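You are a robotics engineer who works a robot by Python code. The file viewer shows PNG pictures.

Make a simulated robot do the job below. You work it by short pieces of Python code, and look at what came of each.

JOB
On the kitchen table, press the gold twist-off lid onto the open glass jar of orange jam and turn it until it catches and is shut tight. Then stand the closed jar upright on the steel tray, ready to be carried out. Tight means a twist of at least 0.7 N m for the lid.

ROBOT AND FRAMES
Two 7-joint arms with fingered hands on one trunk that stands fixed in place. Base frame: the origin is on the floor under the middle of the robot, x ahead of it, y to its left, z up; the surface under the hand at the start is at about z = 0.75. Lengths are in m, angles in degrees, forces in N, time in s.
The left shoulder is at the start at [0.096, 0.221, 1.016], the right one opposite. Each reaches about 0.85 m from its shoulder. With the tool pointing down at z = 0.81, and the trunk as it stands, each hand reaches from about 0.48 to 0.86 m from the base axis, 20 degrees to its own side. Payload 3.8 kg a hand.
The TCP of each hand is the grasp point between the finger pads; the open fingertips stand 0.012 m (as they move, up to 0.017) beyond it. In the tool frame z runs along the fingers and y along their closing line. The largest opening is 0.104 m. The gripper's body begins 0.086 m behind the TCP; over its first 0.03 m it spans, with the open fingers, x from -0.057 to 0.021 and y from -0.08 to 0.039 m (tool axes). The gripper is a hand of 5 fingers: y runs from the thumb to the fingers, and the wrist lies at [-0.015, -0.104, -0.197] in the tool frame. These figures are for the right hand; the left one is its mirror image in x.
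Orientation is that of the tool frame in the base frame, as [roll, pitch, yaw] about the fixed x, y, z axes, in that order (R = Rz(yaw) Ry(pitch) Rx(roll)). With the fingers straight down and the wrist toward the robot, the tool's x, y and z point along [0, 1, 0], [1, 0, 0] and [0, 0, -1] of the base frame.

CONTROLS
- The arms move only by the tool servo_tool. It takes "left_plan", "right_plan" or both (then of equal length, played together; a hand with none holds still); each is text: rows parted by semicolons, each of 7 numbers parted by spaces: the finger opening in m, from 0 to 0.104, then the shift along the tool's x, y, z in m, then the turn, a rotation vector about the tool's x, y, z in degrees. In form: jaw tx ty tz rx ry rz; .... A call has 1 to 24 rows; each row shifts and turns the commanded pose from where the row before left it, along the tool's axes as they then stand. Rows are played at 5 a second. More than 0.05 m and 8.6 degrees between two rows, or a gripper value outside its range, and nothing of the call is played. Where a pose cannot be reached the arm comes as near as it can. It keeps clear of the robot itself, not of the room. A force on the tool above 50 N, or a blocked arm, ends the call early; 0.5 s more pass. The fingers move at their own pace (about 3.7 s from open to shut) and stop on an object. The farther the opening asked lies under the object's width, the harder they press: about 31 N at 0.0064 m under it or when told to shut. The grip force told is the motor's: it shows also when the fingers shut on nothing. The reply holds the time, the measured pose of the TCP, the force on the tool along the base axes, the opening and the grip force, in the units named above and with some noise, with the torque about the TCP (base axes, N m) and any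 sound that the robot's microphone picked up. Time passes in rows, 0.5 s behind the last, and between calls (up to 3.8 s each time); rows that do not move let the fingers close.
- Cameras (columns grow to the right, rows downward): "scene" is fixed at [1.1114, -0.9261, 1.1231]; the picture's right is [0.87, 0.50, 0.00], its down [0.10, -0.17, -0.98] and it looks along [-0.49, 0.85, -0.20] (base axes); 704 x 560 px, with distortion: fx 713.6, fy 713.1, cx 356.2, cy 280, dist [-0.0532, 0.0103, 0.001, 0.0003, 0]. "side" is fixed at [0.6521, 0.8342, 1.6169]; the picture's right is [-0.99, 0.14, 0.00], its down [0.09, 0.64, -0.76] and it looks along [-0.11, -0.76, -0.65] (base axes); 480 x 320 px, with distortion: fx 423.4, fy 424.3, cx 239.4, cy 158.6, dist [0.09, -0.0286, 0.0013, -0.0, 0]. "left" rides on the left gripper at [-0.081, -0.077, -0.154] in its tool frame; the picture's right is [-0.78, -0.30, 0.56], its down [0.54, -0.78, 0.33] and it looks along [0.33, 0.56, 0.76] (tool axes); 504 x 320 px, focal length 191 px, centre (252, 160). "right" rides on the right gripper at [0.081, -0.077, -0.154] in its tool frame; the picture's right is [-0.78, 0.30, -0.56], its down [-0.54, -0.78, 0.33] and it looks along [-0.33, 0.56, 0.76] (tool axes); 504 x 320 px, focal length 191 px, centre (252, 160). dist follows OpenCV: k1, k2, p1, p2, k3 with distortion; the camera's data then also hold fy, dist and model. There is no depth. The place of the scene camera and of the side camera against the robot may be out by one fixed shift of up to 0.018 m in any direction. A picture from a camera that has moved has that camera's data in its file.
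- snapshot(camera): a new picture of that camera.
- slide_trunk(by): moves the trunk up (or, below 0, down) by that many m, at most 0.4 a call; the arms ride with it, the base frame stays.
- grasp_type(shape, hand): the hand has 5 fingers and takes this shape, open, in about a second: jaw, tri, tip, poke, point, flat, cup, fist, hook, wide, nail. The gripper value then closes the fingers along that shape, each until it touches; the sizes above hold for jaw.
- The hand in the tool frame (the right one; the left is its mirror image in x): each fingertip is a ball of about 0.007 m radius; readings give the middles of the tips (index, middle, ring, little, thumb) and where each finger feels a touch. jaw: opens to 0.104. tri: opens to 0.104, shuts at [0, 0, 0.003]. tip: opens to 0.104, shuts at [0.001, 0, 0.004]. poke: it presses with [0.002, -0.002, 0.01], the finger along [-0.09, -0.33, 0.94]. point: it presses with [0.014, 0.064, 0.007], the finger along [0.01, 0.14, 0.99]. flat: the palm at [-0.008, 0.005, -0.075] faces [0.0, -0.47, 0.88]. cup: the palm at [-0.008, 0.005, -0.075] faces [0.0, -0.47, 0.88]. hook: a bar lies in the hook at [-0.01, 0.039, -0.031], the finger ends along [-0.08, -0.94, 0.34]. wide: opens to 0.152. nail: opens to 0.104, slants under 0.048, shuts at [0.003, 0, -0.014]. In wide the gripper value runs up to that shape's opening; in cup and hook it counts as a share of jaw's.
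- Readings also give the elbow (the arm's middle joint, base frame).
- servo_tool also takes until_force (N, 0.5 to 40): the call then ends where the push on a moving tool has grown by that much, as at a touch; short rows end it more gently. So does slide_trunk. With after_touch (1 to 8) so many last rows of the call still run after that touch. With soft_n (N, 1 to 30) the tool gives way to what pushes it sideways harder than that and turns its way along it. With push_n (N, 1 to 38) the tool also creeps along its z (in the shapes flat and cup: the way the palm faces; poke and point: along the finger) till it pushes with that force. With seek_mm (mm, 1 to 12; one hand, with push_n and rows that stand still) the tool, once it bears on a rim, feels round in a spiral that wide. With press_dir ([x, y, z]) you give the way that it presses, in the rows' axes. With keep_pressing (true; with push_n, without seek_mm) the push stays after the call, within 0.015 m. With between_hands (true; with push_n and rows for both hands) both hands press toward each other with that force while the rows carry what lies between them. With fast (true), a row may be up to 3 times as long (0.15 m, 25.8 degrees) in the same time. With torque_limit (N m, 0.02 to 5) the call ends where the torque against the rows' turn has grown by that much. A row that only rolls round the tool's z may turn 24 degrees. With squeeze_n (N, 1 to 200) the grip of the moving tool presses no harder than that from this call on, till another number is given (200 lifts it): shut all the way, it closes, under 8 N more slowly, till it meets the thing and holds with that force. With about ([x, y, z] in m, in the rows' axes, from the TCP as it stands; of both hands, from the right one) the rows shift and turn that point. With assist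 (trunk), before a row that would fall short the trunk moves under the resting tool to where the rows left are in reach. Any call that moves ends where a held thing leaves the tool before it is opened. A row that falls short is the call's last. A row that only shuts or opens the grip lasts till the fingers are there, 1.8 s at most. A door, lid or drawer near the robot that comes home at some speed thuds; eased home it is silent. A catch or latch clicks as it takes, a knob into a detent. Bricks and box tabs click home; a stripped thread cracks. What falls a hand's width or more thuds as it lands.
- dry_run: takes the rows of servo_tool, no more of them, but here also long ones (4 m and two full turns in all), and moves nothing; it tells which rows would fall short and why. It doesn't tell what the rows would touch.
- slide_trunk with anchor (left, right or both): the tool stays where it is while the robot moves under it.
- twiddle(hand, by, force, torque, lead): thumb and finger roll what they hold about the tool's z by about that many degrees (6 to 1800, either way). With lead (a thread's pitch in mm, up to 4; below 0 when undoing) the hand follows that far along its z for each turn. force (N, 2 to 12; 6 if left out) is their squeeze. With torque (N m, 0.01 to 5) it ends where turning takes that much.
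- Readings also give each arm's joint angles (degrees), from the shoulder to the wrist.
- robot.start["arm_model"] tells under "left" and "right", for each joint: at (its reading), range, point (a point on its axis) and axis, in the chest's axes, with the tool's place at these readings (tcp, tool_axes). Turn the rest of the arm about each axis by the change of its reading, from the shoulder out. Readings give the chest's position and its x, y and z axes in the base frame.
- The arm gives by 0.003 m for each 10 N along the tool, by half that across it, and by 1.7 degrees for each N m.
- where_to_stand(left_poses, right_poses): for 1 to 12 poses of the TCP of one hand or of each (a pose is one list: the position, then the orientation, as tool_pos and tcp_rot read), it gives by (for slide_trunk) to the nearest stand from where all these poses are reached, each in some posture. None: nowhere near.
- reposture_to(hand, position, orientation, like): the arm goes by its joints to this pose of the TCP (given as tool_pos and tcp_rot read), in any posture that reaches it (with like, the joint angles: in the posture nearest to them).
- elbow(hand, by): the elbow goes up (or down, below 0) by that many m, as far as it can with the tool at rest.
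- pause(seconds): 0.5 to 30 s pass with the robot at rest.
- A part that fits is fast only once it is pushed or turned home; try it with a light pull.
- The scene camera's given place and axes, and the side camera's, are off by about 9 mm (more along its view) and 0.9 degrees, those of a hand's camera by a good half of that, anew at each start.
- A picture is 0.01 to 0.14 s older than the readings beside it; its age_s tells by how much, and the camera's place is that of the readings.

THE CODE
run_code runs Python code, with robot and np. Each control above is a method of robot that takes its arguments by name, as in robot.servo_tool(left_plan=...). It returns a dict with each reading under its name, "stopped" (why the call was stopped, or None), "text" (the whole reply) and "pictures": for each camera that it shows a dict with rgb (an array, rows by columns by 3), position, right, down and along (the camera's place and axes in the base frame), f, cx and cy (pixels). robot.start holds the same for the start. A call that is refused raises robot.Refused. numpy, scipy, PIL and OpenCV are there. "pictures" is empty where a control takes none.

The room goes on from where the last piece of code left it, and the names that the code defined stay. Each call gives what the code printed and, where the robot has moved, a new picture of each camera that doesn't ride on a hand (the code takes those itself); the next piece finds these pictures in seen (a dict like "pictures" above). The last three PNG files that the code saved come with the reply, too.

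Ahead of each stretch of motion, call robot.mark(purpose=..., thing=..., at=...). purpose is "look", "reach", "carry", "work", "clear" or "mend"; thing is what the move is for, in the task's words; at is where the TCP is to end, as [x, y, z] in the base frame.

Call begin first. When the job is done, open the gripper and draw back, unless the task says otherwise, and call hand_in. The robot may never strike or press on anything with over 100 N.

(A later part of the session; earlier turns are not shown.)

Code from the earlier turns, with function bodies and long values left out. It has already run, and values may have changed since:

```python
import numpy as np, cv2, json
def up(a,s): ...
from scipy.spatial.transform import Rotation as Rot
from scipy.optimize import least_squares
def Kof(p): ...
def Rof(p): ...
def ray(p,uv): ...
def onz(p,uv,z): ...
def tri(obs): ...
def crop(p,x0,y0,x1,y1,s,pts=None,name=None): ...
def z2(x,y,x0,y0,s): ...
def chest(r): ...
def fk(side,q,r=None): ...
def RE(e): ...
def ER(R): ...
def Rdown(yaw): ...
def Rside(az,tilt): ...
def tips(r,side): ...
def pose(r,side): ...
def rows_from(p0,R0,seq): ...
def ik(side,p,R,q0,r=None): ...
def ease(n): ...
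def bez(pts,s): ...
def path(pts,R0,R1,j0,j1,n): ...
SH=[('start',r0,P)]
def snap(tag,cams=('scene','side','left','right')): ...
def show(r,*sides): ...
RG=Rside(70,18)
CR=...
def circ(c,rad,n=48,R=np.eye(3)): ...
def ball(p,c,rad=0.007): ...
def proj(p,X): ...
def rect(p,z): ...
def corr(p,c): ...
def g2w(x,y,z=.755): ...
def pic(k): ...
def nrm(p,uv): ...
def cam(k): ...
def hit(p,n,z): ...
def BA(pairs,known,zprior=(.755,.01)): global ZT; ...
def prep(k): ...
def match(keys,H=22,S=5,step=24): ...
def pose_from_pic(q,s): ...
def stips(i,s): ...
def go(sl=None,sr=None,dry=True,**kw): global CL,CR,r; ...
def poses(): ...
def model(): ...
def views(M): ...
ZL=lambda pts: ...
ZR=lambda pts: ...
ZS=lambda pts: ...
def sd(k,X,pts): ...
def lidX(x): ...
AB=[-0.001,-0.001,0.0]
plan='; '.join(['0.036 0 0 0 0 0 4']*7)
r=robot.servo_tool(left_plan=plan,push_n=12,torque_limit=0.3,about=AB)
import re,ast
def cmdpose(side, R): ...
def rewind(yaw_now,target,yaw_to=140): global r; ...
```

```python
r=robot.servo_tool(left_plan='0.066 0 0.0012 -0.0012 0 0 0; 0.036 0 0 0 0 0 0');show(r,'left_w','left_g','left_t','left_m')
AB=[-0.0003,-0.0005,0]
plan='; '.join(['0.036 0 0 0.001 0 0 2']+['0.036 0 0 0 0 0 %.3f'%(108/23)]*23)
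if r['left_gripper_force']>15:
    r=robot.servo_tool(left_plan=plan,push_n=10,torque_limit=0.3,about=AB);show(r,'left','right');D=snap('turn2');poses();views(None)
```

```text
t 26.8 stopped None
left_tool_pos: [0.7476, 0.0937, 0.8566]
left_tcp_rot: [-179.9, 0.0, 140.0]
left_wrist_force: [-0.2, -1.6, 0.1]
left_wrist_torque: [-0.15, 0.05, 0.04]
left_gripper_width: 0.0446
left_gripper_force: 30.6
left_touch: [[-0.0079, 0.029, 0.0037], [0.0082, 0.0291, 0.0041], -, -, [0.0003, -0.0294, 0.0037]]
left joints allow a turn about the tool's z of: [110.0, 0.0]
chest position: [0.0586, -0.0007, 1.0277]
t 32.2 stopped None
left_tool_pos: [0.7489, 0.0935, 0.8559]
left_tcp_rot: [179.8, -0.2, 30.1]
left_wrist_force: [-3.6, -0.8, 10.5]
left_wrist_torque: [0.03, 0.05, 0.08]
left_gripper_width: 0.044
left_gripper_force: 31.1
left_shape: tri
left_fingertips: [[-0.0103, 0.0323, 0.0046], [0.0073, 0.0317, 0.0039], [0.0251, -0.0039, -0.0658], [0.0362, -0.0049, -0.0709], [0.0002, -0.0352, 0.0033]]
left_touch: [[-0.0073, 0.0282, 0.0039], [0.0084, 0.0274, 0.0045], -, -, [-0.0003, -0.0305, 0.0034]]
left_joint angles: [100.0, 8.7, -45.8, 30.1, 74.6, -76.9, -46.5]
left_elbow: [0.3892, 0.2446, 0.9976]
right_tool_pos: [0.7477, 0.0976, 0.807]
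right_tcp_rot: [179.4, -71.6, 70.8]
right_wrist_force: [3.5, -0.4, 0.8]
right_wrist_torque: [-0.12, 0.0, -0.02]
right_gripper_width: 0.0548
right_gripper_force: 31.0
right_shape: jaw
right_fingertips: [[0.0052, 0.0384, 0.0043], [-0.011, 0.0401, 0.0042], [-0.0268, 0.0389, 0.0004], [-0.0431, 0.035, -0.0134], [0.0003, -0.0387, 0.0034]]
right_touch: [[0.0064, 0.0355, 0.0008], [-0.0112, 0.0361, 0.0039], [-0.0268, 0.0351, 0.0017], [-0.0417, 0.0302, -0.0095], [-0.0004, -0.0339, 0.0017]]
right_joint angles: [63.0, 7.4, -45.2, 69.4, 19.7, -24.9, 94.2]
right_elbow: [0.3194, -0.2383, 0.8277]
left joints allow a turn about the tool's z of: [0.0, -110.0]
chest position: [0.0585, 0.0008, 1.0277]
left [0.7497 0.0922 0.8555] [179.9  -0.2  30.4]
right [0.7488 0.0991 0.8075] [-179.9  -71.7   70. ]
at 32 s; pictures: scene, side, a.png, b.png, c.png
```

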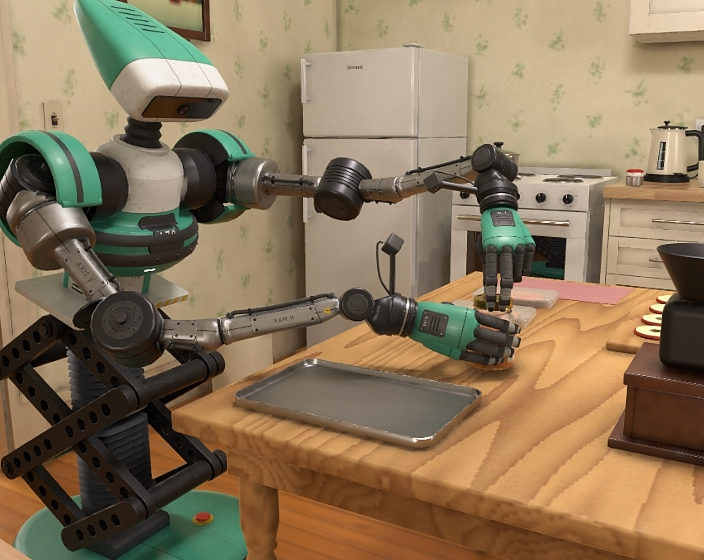

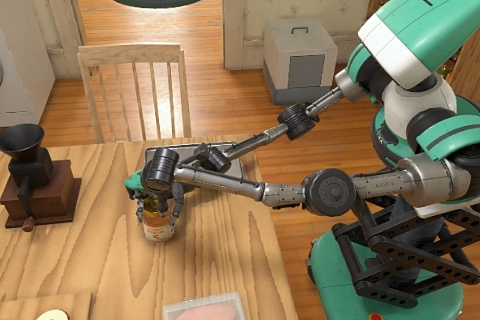

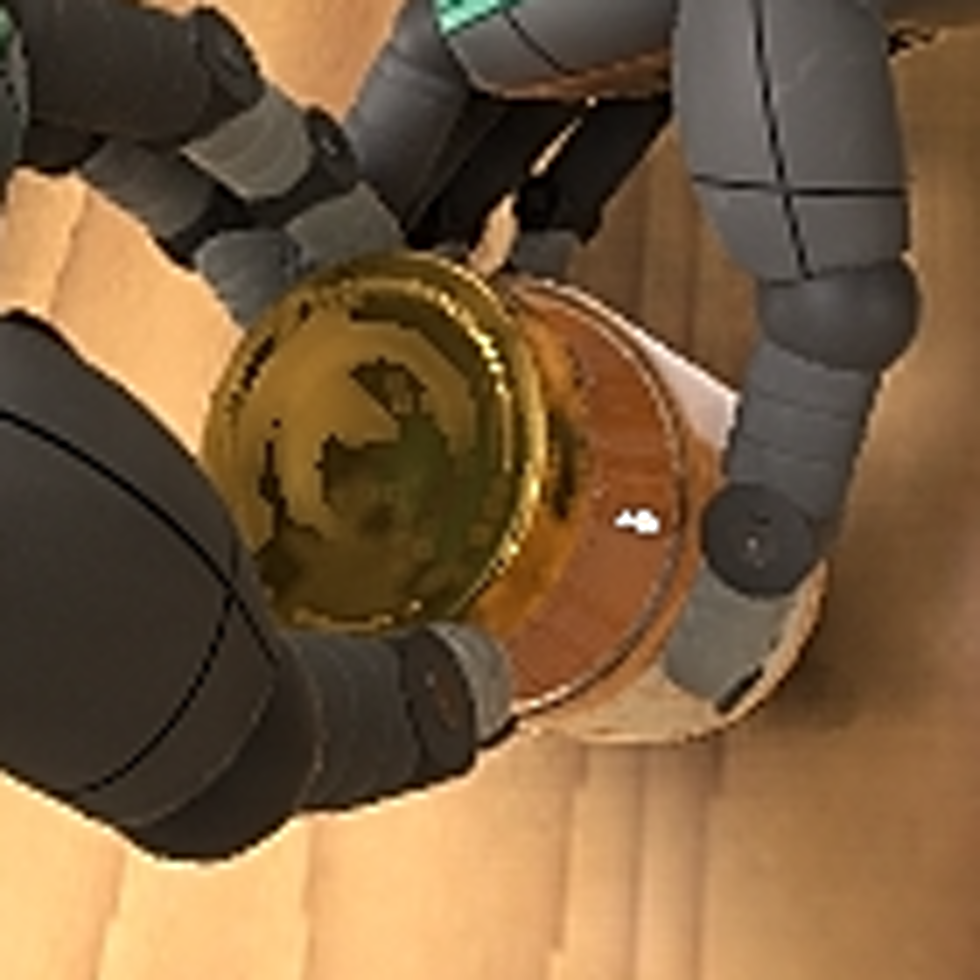

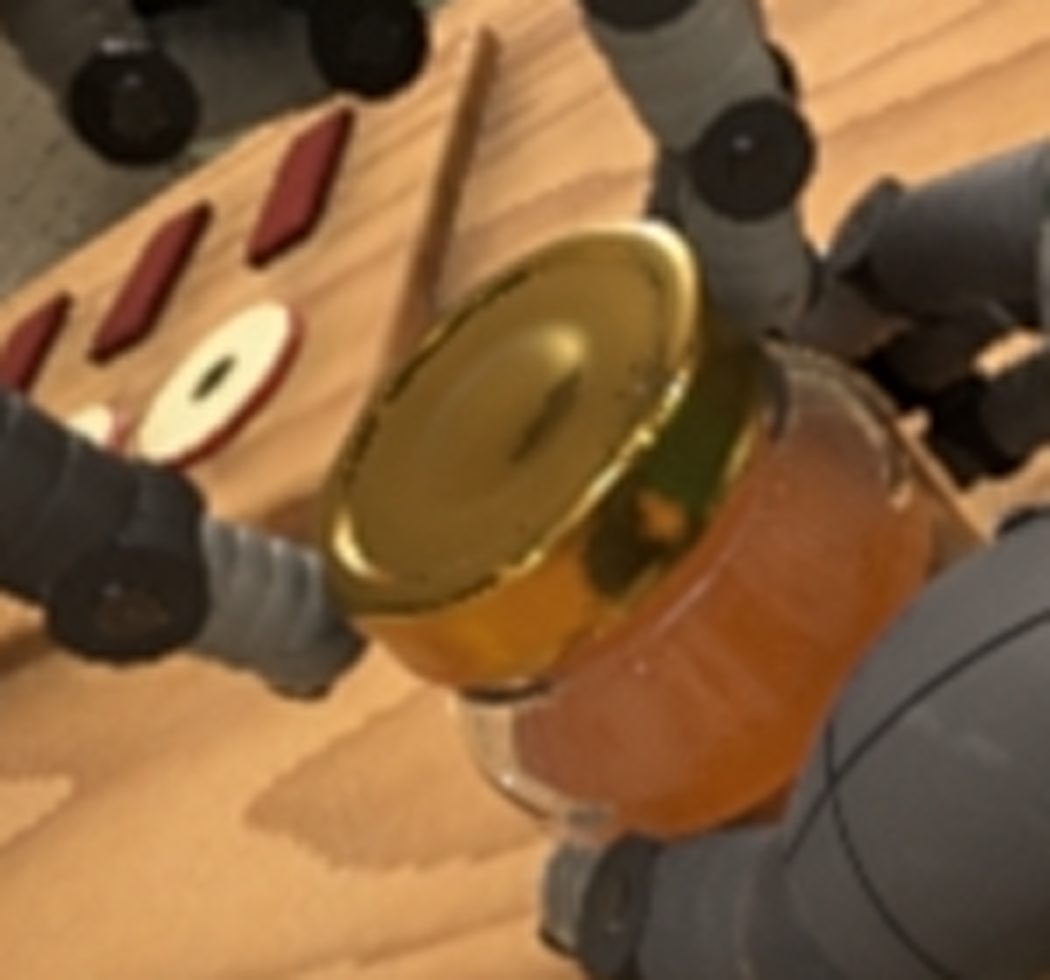

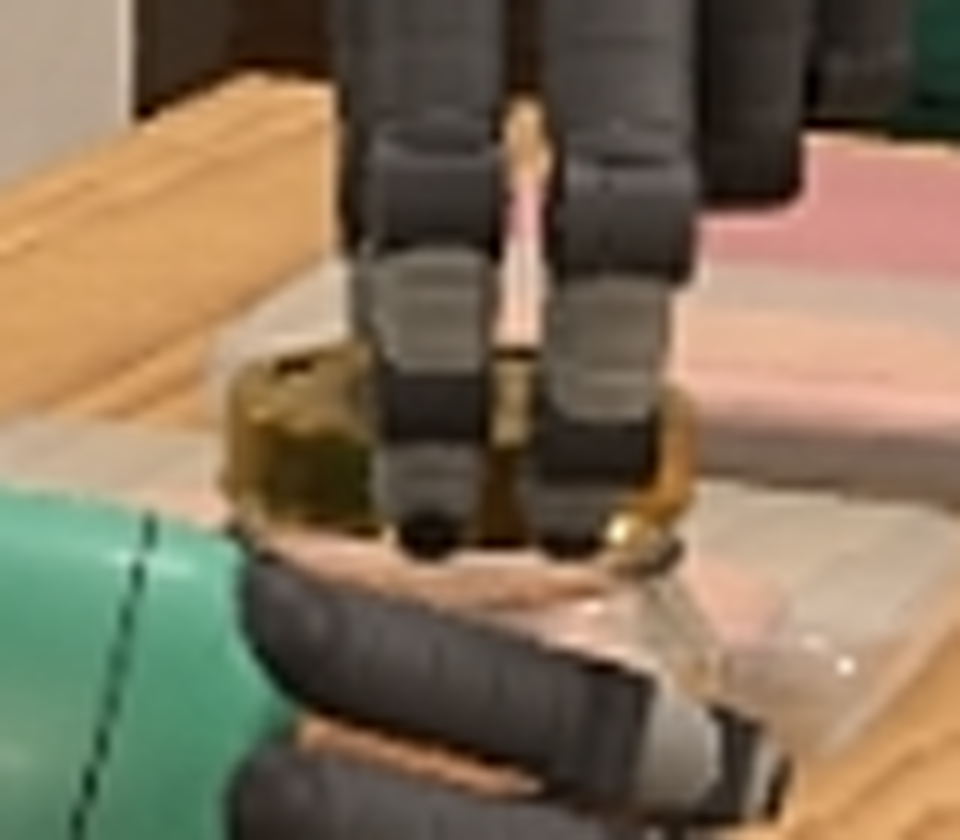

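```python
def regrip(yaw_now,target,yaw_to=140):
    global r
    R=Rdown(yaw_now);c=cmdpose('left',R);d=R.T@(np.array(target)-c);print('cmd',c.round(4),d.round(4))
    w=np.diff(np.r_[0,ease(9)])*(yaw_now-yaw_to)
    rows=['0.05 %.5f %.5f %.5f 0 0 0'%(d[0]/2,d[1]/2,d[2]),'0.075 0 0 0 0 0 0']+['0.075 %.5f %.5f 0 0 0 %.3f'%(d[0]/2,d[1]/2,w[0])]+['0.075 0 0 0 0 0 %.3f'%a for a in w[1:]]+['0.068 0 0 0 0 0 0','0.036 0 0 0 0 0 0']
    t=robot.dry_run(left_plan='; '.join(rows))['text']
    if 'every row is in reach' not in t: raise RuntimeError(t)
    robot.mark(purpose='work',thing='gold twist-off lid',at=list(target))
    r=robot.servo_tool(left_plan='; '.join(rows))
regrip(30,[0.7472,0.0943,0.8565]);show(r,'left_w','left_g','left_t','left_m')
if r['left_gripper_force']>15 and not r['stopped']:
    r=robot.servo_tool(left_plan=plan,push_n=10,torque_limit=0.25,about=AB);show(r,'left','right')
D=snap('turn3');poses();views(None)
```

```text
cmd [0.749  0.0938 0.8492] [-0.0013 -0.0013 -0.0073]
t 36.8 stopped None
left_tool_pos: [0.7461, 0.0936, 0.8555]
left_tcp_rot: [179.9, 0.0, 140.0]
left_wrist_force: [-1.3, -0.9, 0.0]
left_mean force: [-1.75, -0.94, 0.08]
left_wrist_torque: [-0.01, 0.0, -0.01]
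left_gripper_width: 0.0468
left_gripper_force: 31.4
left_touch: [[-0.0073, 0.0313, 0.0043], [0.0076, 0.0296, 0.0033], -, -, [-0.0004, -0.0292, 0.0029]]
left joints allow a turn about the tool's z of: [110.0, -10.0]
chest position: [0.0594, -0.0014, 1.0279]
t 39.1 stopped stopped in row 9 (left hand): the torque grew by the amount asked; the commanded pose is now the measured one
left_tool_pos: [0.7466, 0.0955, 0.8547]
left_tcp_rot: [179.6, 0.1, 107.7]
left_wrist_force: [-0.9, -0.5, 2.5]
left_wrist_torque: [0.0, 0.04, 0.22]
left_gripper_width: 0.0455
left_gripper_force: 30.4
left_shape: tri
left_fingertips: [[-0.0093, 0.0353, 0.0043], [0.0092, 0.0329, 0.0026], [0.0245, -0.004, -0.0655], [0.0373, -0.0059, -0.071], [-0.0024, -0.0324, 0.0023]]
left_touch: [[-0.0083, 0.0307, 0.0039], [0.0069, 0.0292, 0.0034], -, -, [-0.0019, -0.0284, 0.0034]]
left_joint angles: [93.3, 12.1, -55.8, 60.8, 30.5, -86.7, 53.1]
left_elbow: [0.382, 0.2564, 0.9624]
right_tool_pos: [0.7492, 0.0969, 0.8063]
right_tcp_rot: [179.5, -71.3, 70.2]
right_wrist_force: [-0.1, 1.0, 0.4]
right_wrist_torque: [-0.08, 0.04, -0.29]
right_gripper_width: 0.0544
right_gripper_force: 31.3
right_shape: jaw
right_fingertips: [[0.0073, 0.0378, 0.005], [-0.011, 0.0401, 0.0042], [-0.0282, 0.0396, 0.0], [-0.043, 0.034, -0.0127], [0.0003, -0.0387, 0.0034]]
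right_touch: [[0.0057, 0.0353, -0.0006], [-0.0114, 0.036, 0.0043], [-0.0274, 0.0349, 0.0011], [-0.0413, 0.0303, -0.0098], [-0.0003, -0.0339, 0.0014]]
right_joint angles: [62.6, 7.0, -44.5, 69.7, 18.3, -25.7, 94.8]
right_elbow: [0.3195, -0.2358, 0.8249]
left joints allow a turn about the tool's z of: [80.0, -40.0]
chest position: [0.059, -0.0013, 1.0278]
stopped in row 9 (left hand): the torque grew by the amount asked; the commanded pose is now the measured one
left [0.748  0.0953 0.8535] [179.5   0.2 107.7]
right [0.7506 0.0976 0.8061] [-179.9  -71.4   69.5]
at 39 s; pictures: scene, side, a.png, b.png, c.png
```

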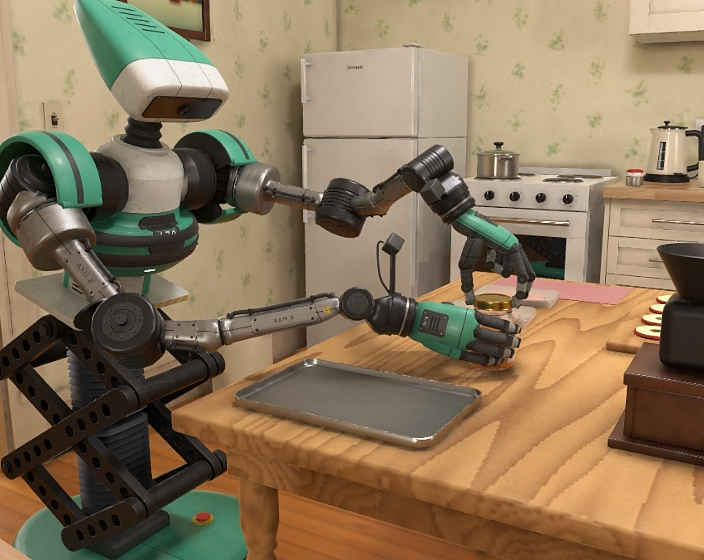

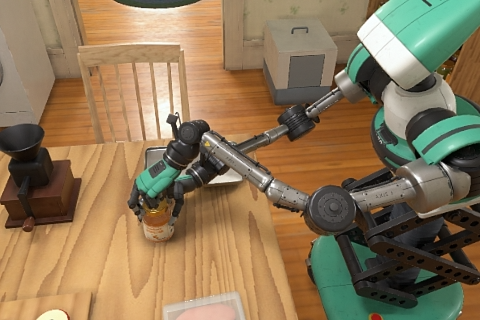

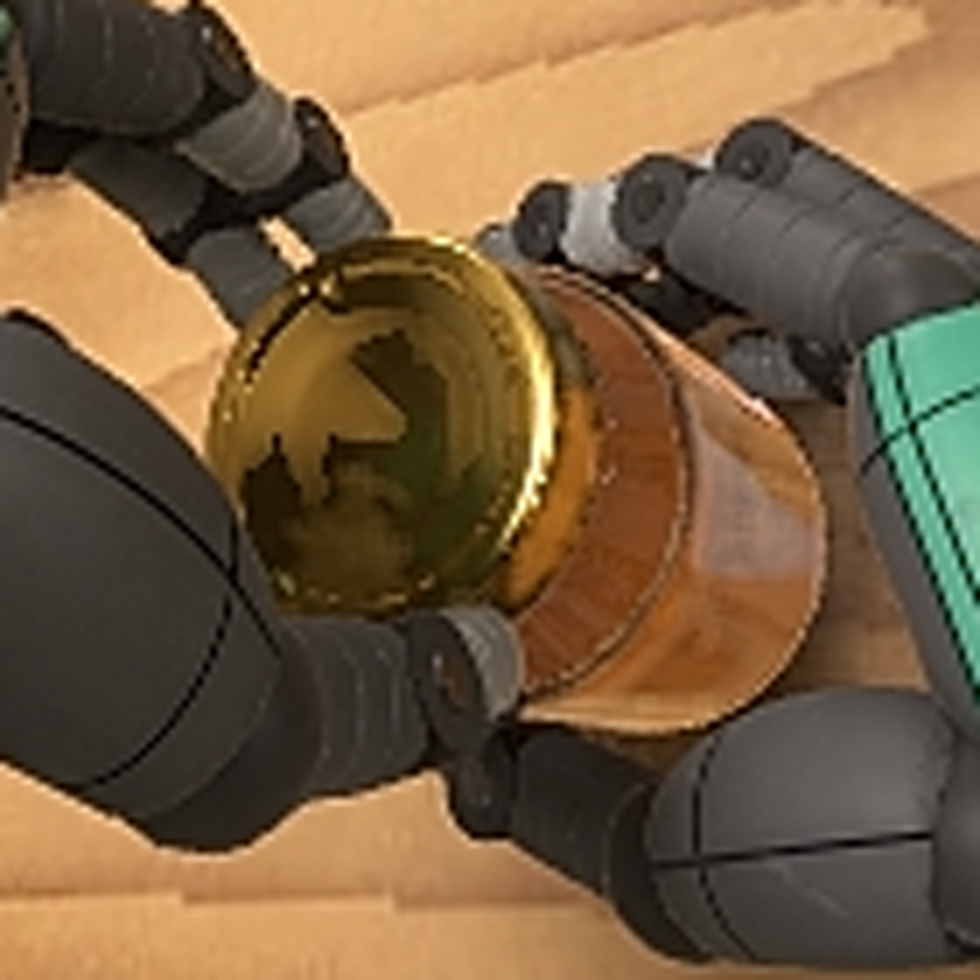

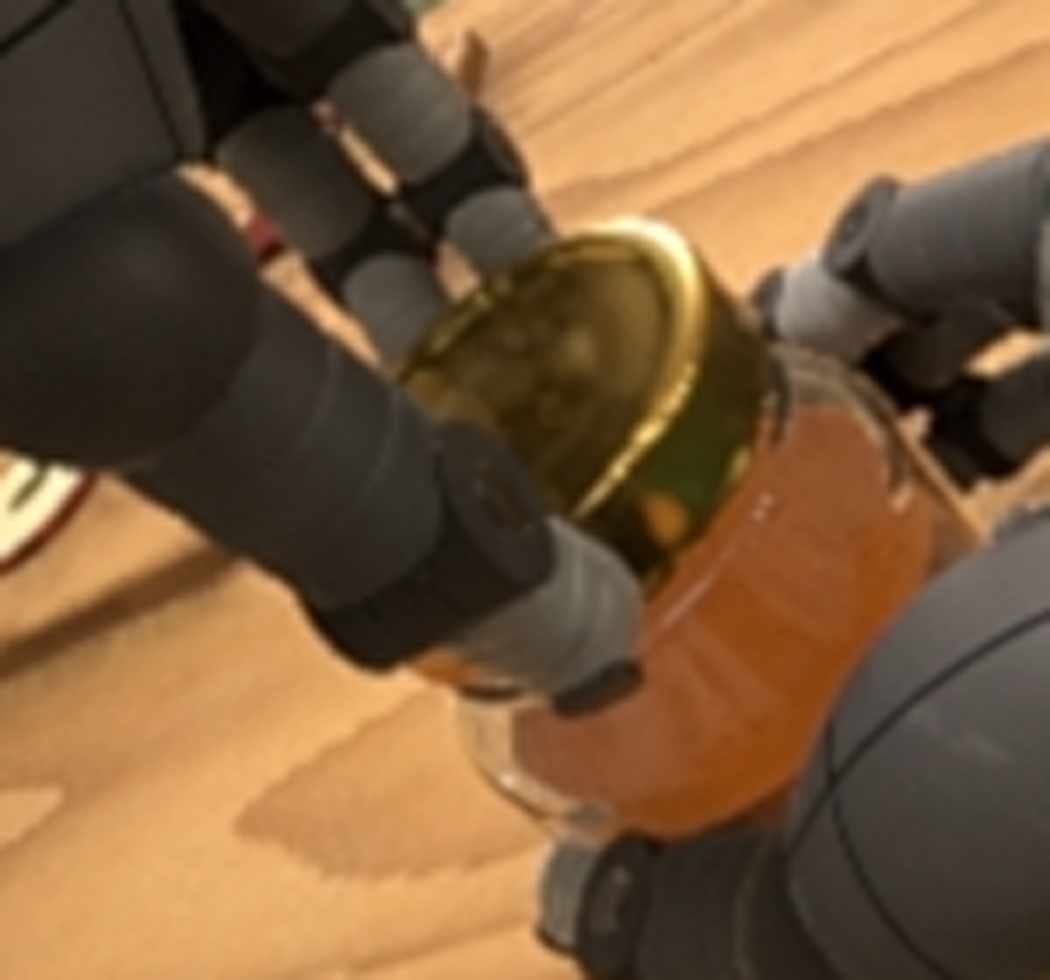

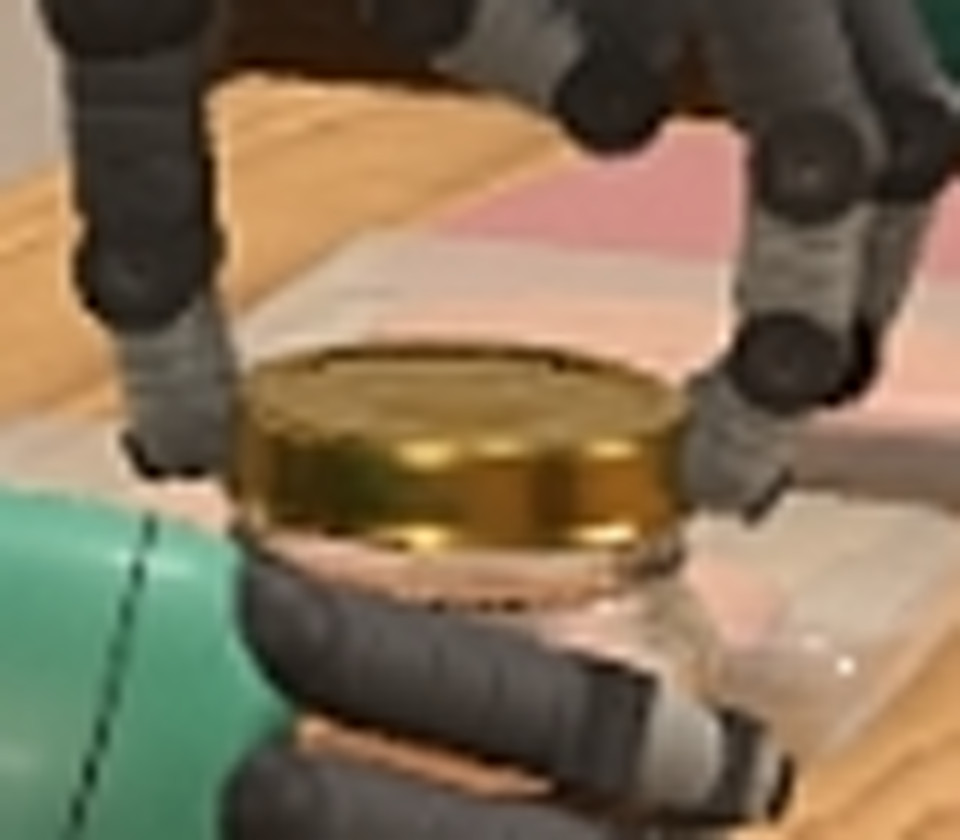

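```python
AB=[-0.0015,0.001,0]
robot.mark(purpose='work',thing='gold twist-off lid',at=[0.7475,0.095,0.8535])
r=robot.servo_tool(left_plan='; '.join(['0.036 0 0 0 0 0 1.25']*14),push_n=6,torque_limit=0.8,about=AB);show(r,'left','right')
D=snap('tight');poses();views(None)
```

```text
t 43.2 stopped None
left_tool_pos: [0.7486, 0.0941, 0.853]
left_tcp_rot: [179.3, 0.2, 91.7]
left_wrist_force: [-0.1, -1.3, 5.9]
left_wrist_torque: [0.0, -0.06, 0.85]
left_gripper_width: 0.0459
left_gripper_force: 31.0
left_shape: tri
left_fingertips: [[-0.0074, 0.0338, 0.0031], [0.0094, 0.033, 0.003], [0.0245, -0.004, -0.0655], [0.0373, -0.0059, -0.071], [-0.0007, -0.0332, 0.0025]]
left_touch: [[-0.0072, 0.0311, 0.004], [0.0073, 0.0304, 0.0029], -, -, [-0.0001, -0.0291, 0.0033]]
left_joint angles: [91.3, 15.9, -53.4, 64.0, 37.2, -79.7, 37.3]
left_elbow: [0.378, 0.2808, 0.9523]
right_tool_pos: [0.7515, 0.0954, 0.8066]
right_tcp_rot: [178.7, -71.1, 70.0]
right_wrist_force: [2.2, 3.9, 0.3]
right_wrist_torque: [-0.25, -0.11, -0.77]
right_gripper_width: 0.0539
right_gripper_force: 28.6
right_shape: jaw
right_fingertips: [[0.0055, 0.0371, 0.0043], [-0.0092, 0.0399, 0.0041], [-0.0268, 0.039, 0.0], [-0.0417, 0.0348, -0.0116], [0.0009, -0.0381, 0.0036]]
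right_touch: [[0.0051, 0.0353, 0.0001], [-0.0115, 0.0353, 0.0028], [-0.0277, 0.0353, 0.0011], [-0.0408, 0.0308, -0.0087], [0.0003, -0.0348, -0.0022]]
right_joint angles: [62.0, 6.1, -43.5, 69.6, 15.7, -26.1, 95.6]
right_elbow: [0.3164, -0.2328, 0.8213]
left joints allow a turn about the tool's z of: [60.0, -60.0]
chest position: [0.059, -0.001, 1.0279]
left [0.7486 0.0948 0.8525] [179.2   0.2  91.6]
right [0.7503 0.0975 0.8065] [179.3 -71.2  69.3]
at 43 s; pictures: scene, side, a.png, b.png, c.png
```

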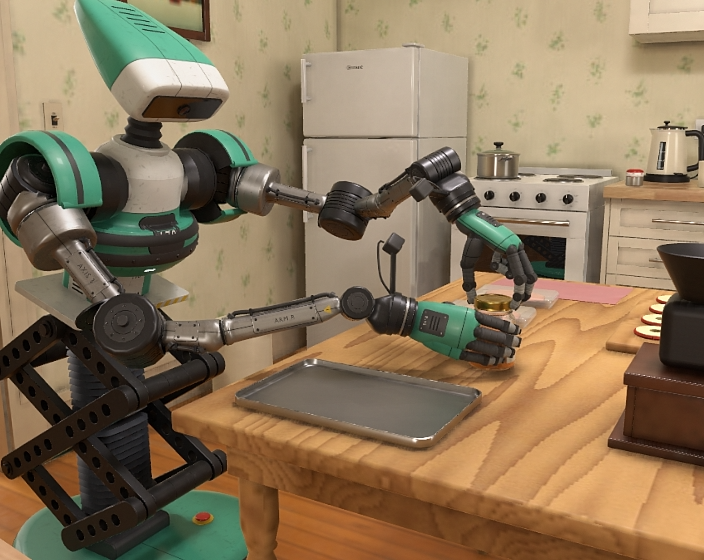

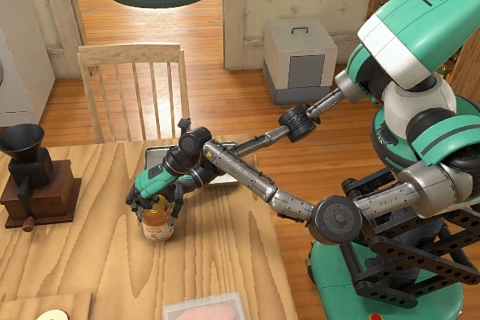

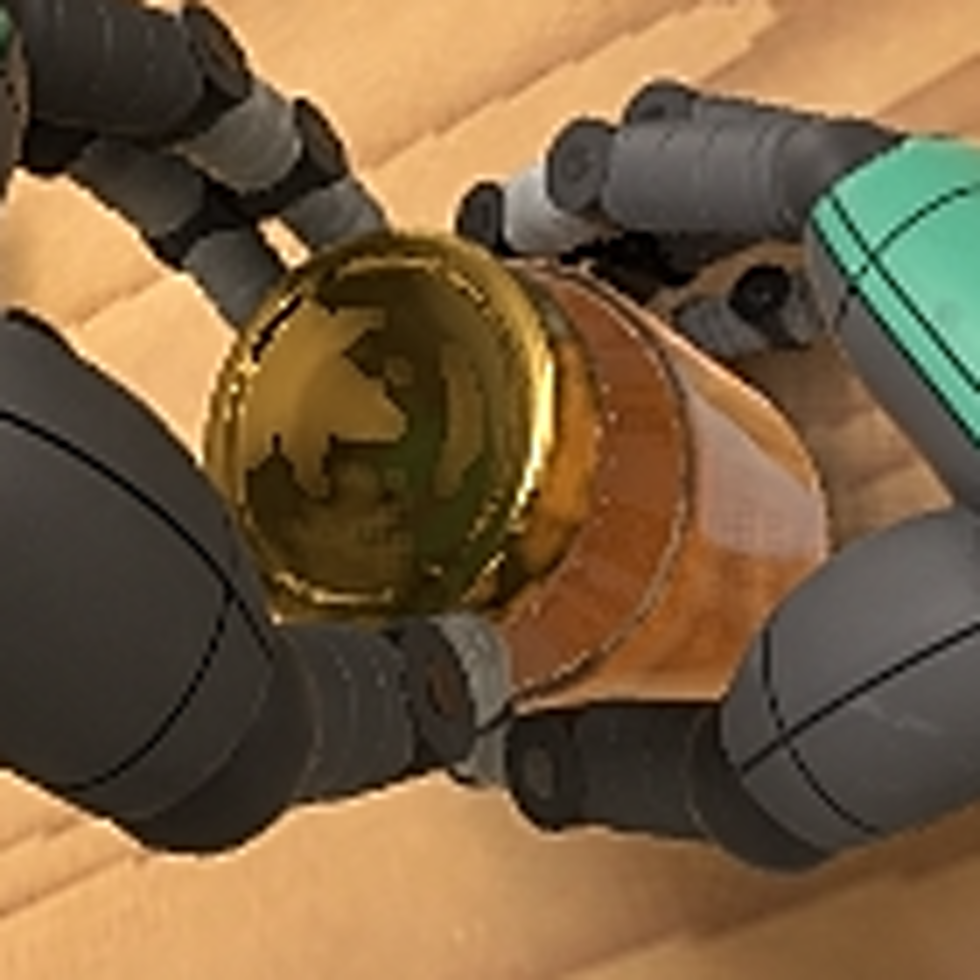

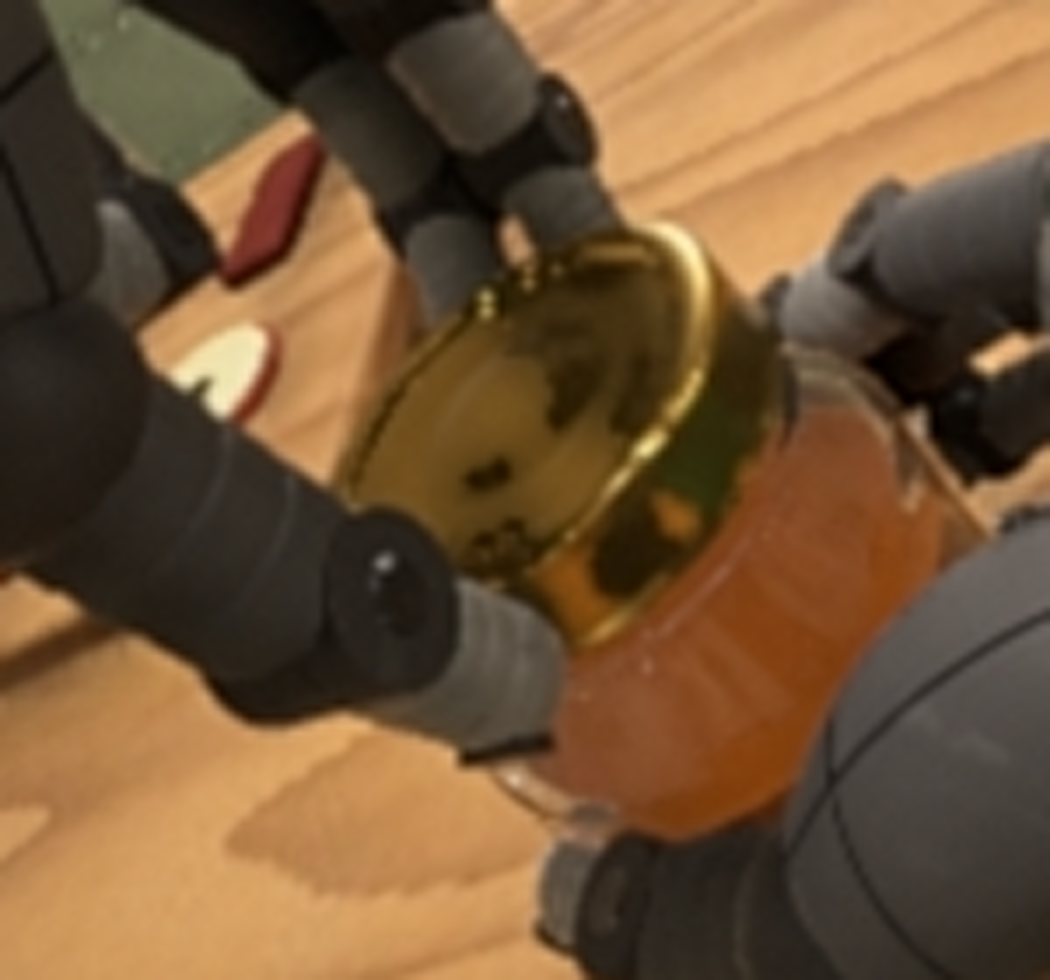

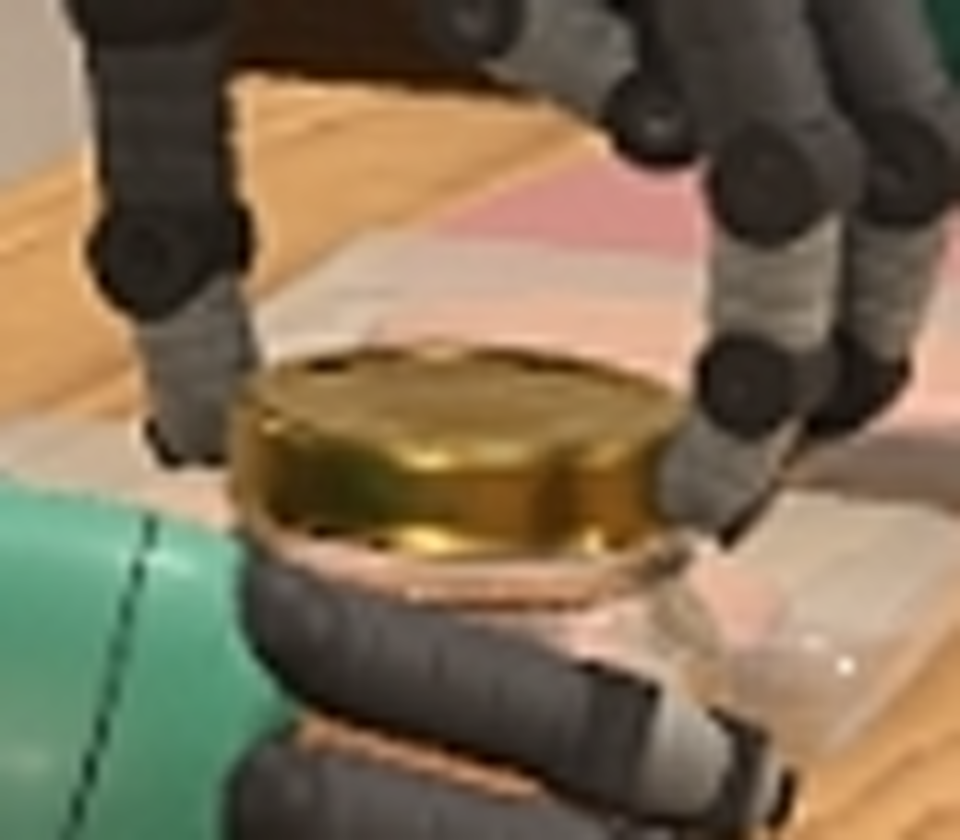

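```python
r=robot.servo_tool(left_plan='; '.join(['0.036 0 0 0 0 0 1.25']*3),push_n=6,torque_limit=0.3,about=AB);show(r,'left','right')
D=snap('tight2');poses();views(None)
```

```text
t 44.3 stopped None
left_tool_pos: [0.7502, 0.0994, 0.8538]
left_tcp_rot: [179.2, -0.2, 86.7]
left_wrist_force: [12.4, 8.5, 4.9]
left_wrist_torque: [-0.07, -0.01, 0.07]
left_gripper_width: 0.0223
left_gripper_force: 9.2
left_shape: tri
left_fingertips: [[-0.0083, 0.0197, 0.0038], [0.0087, 0.0139, 0.0009], [0.0245, -0.004, -0.0655], [0.0373, -0.0059, -0.071], [0.008, 0.0063, -0.0081]]
left_touch: [[-0.0092, 0.0159, 0.0032], -, -, -, [0.0056, 0.0004, -0.0089]]
left_joint angles: [91.0, 16.8, -52.5, 63.4, 39.6, -77.5, 31.1]
left_elbow: [0.3771, 0.2821, 0.9485]
right_tool_pos: [0.7453, 0.0923, 0.8115]
right_tcp_rot: [178.5, -71.6, 71.4]
right_wrist_force: [-13.4, -10.5, 7.3]
right_wrist_torque: [-0.07, -0.17, -0.05]
right_gripper_width: 0.0531
right_gripper_force: 27.1
right_shape: jaw
right_fingertips: [[0.0068, 0.0339, 0.0036], [-0.01, 0.0385, 0.0037], [-0.0268, 0.039, 0.0], [-0.0428, 0.0338, -0.0123], [-0.0029, -0.0393, 0.0023]]
right_touch: [[0.0058, 0.0308, 0.0039], [-0.0111, 0.0331, 0.0023], [-0.027, 0.0354, 0.0007], [-0.0416, 0.0302, -0.0088], [-0.0034, -0.0346, -0.002]]
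right_joint angles: [62.3, 7.9, -44.5, 70.9, 18.9, -25.6, 94.5]
right_elbow: [0.315, -0.2431, 0.823]
left joints allow a turn about the tool's z of: [60.0, -60.0]
chest position: [0.0565, 0.0, 1.0287]
left [0.7502 0.099  0.8534] [179.1  -0.2  86.7]
right [0.7475 0.0936 0.8121] [178.6 -71.7  71.1]
at 44 s; pictures: scene, side, a.png, b.png, c.png
```

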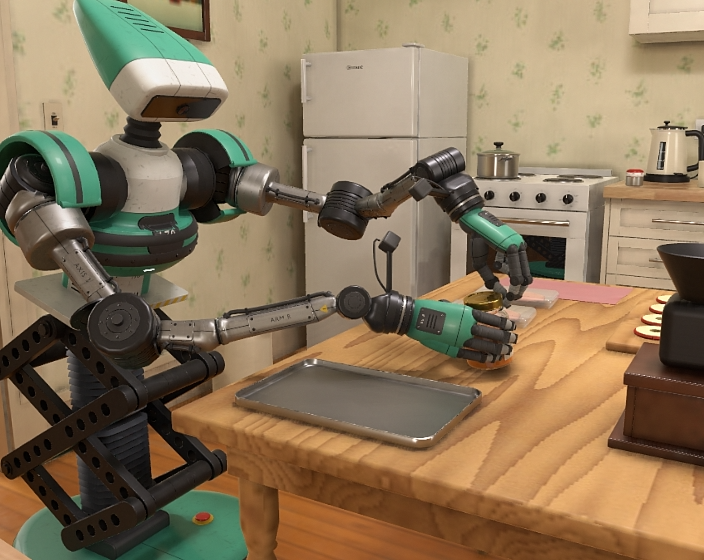

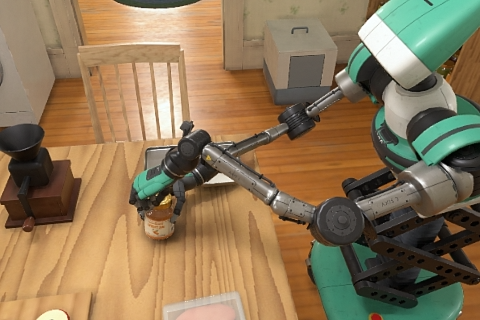

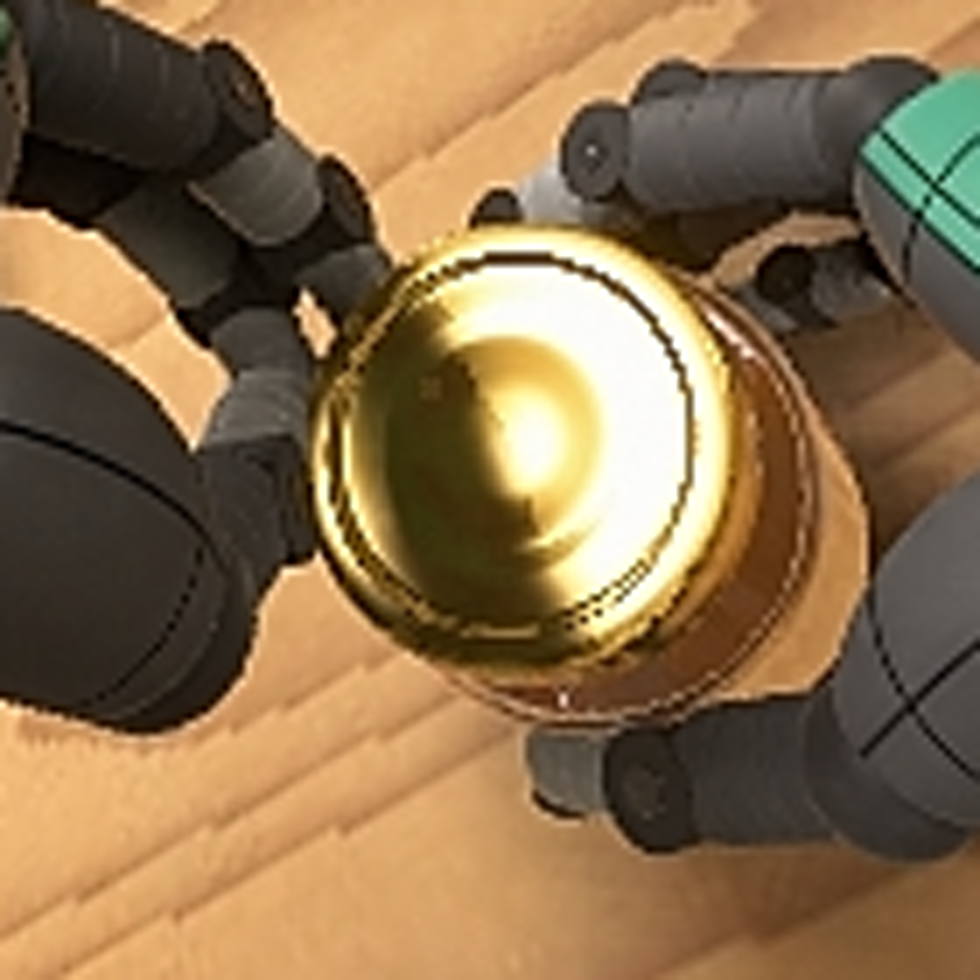

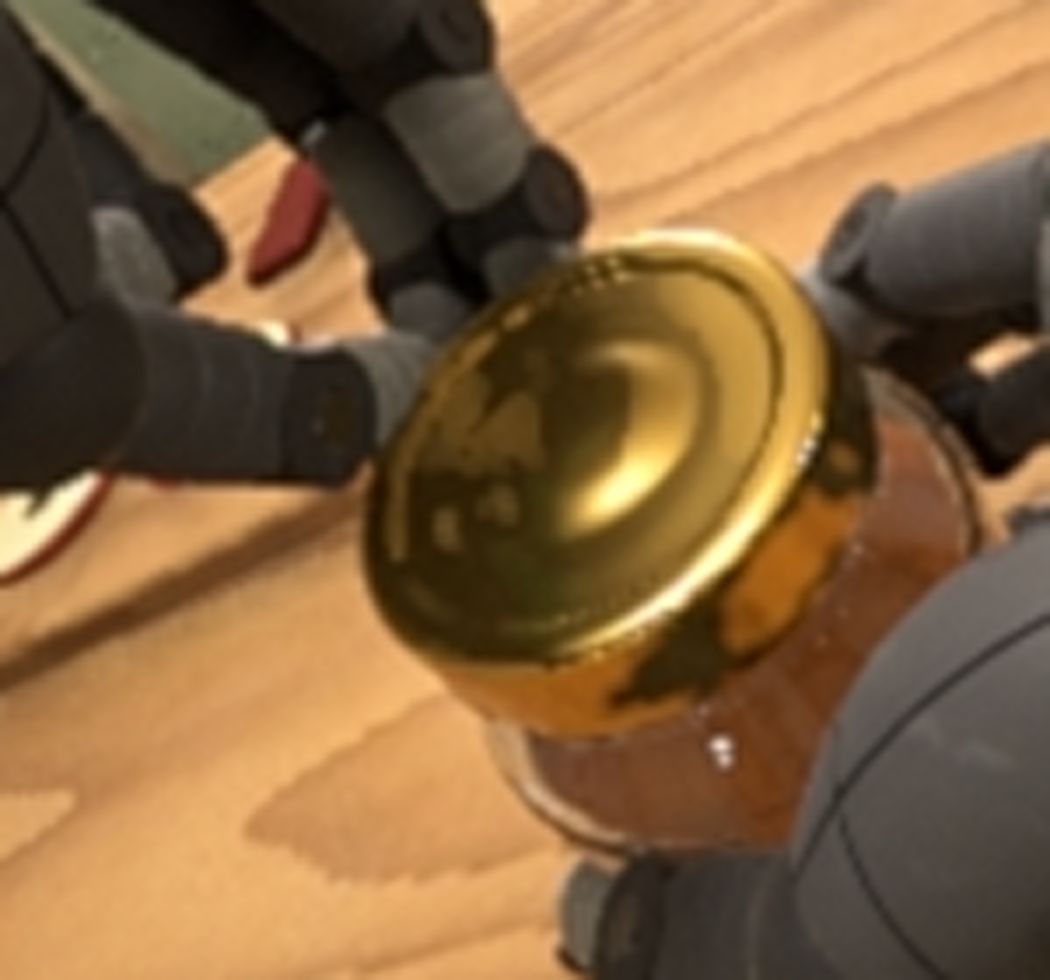

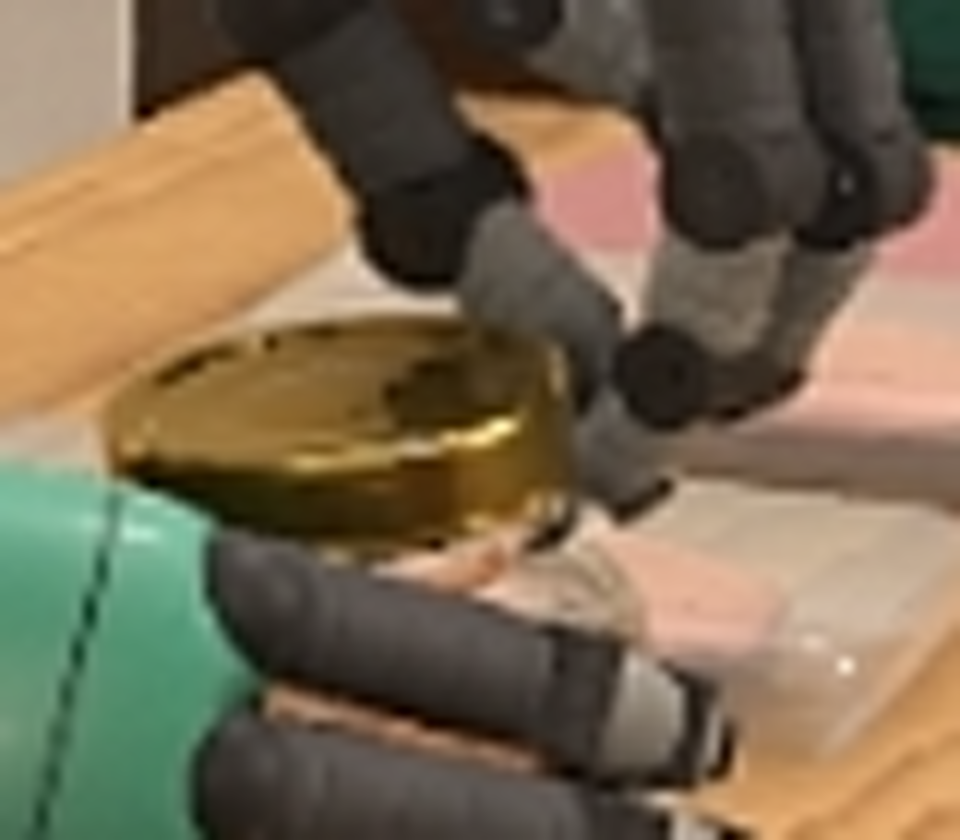

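```python
i=len(SH)-1;kl,kr,ks=(i,'left'),(i,'right'),(i,'scene')
lo=[(kl,ZL([(308,450),(322,370),(365,300),(440,243),(530,222),(610,236),(690,280),(752,370),(762,450),(735,555),(660,645),(540,685),(440,655),(355,590),(320,525)])),
(kr,ZR([(362,530),(378,450),(430,365),(500,300),(600,250),(700,228),(770,255),(830,325),(875,410),(868,500),(820,590),(750,665),(660,720),(570,738),(500,720),(440,675),(385,615)])),
(ks,ZS([(102,430),(130,390),(200,350),(300,322),(400,312),(500,322),(560,345),(578,430),(565,480),(500,525),(400,550)]))]
def fitlid(lo,x0,rad=.0302):
    s=least_squares(lambda x:np.concatenate([sd(k,lidX(np.r_[x,rad]),p) for k,p in lo]),x0,x_scale=[.001]*3+[.02,.02])
    ax=Rot.from_rotvec([s.x[3],s.x[4],0]).as_matrix()[:,2]
    print('lid',s.x[:3].round(4),'axis',ax.round(3),'tilt',np.degrees(np.arccos(ax[2])).round(1),'az',np.degrees(np.arctan2(ax[1],ax[0])).round(),s.fun.round(1));return s.x
lx=fitlid(lo,[.735,.075,.86,.2,-.1])
def jarM(x):
    R=Rot.from_rotvec([x[3],x[4],0]).as_matrix();c=x[:3]
    return np.vstack([circ(c+R@[0,0,dz],rad,48,R) for dz,rad in((-.001,.0298),(-.0125,.030),(-.041,.036),(-.100,.036),(-.105,.032))])
M=jarM(lx);print('lowest',M[M[:,2].argmin()].round(4),'bottom centre',M[-48:].mean(0).round(4))
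crop(cam(ks),440,255,545,385,8,proj(cam(ks),M),'a.png');k=(i,'side');crop(cam(k),115,160,215,255,10,proj(cam(k),M),'b.png');crop(cam(kl),200,130,340,270,7,proj(cam(kl),M),'c.png')
print(cmdpose('left',RE(r['left_tcp_rot'])),cmdpose('right',RG),CR[1])
print(tips(r,'left').round(4),tips(r,'right').round(4))
```

```text
lid [0.7353 0.076  0.8605] axis [-0.11  -0.141  0.984] tilt 10.3 az -128.0 [-1.4 -1.  -1.  -0.9 -0.9 -0.6  0.8  1.2  0.3 -0.3 -0.3 -0.2 -1.9 -2.
 -1.8  0.7  1.1  0.9  0.5 -0.2  0.5 -1.2 -1.9 -1.  -0.8 -1.  -0.5  0.3
  0.7  0.1 -0.3 -0.5 -0.9 -0.8 -0.3  0.2  0.3  0.3  0.9  0.2 -0.3 -0.
 -0.3]
lowest [0.7276 0.0658 0.7514] bottom centre [0.7468 0.0908 0.7572]
[0.74813132 0.09547068 0.85009012] [0.74933978 0.09692295 0.80616546] [0.74978051 0.09759076 0.80576393]
[[0.7694 0.09   0.8502]
 [0.7646 0.1073 0.8531]
 [0.7467 0.1239 0.9193]
 [0.7455 0.1368 0.9248]
 [0.7568 0.107  0.862 ]] [[0.779  0.0859 0.8171]
 [0.7817 0.0794 0.8012]
 [0.7792 0.0709 0.7864]
 [0.7687 0.057  0.775 ]
 [0.7088 0.1069 0.8077]]
at 44 s; pictures: scene, side, a.png, b.png, c.png
```

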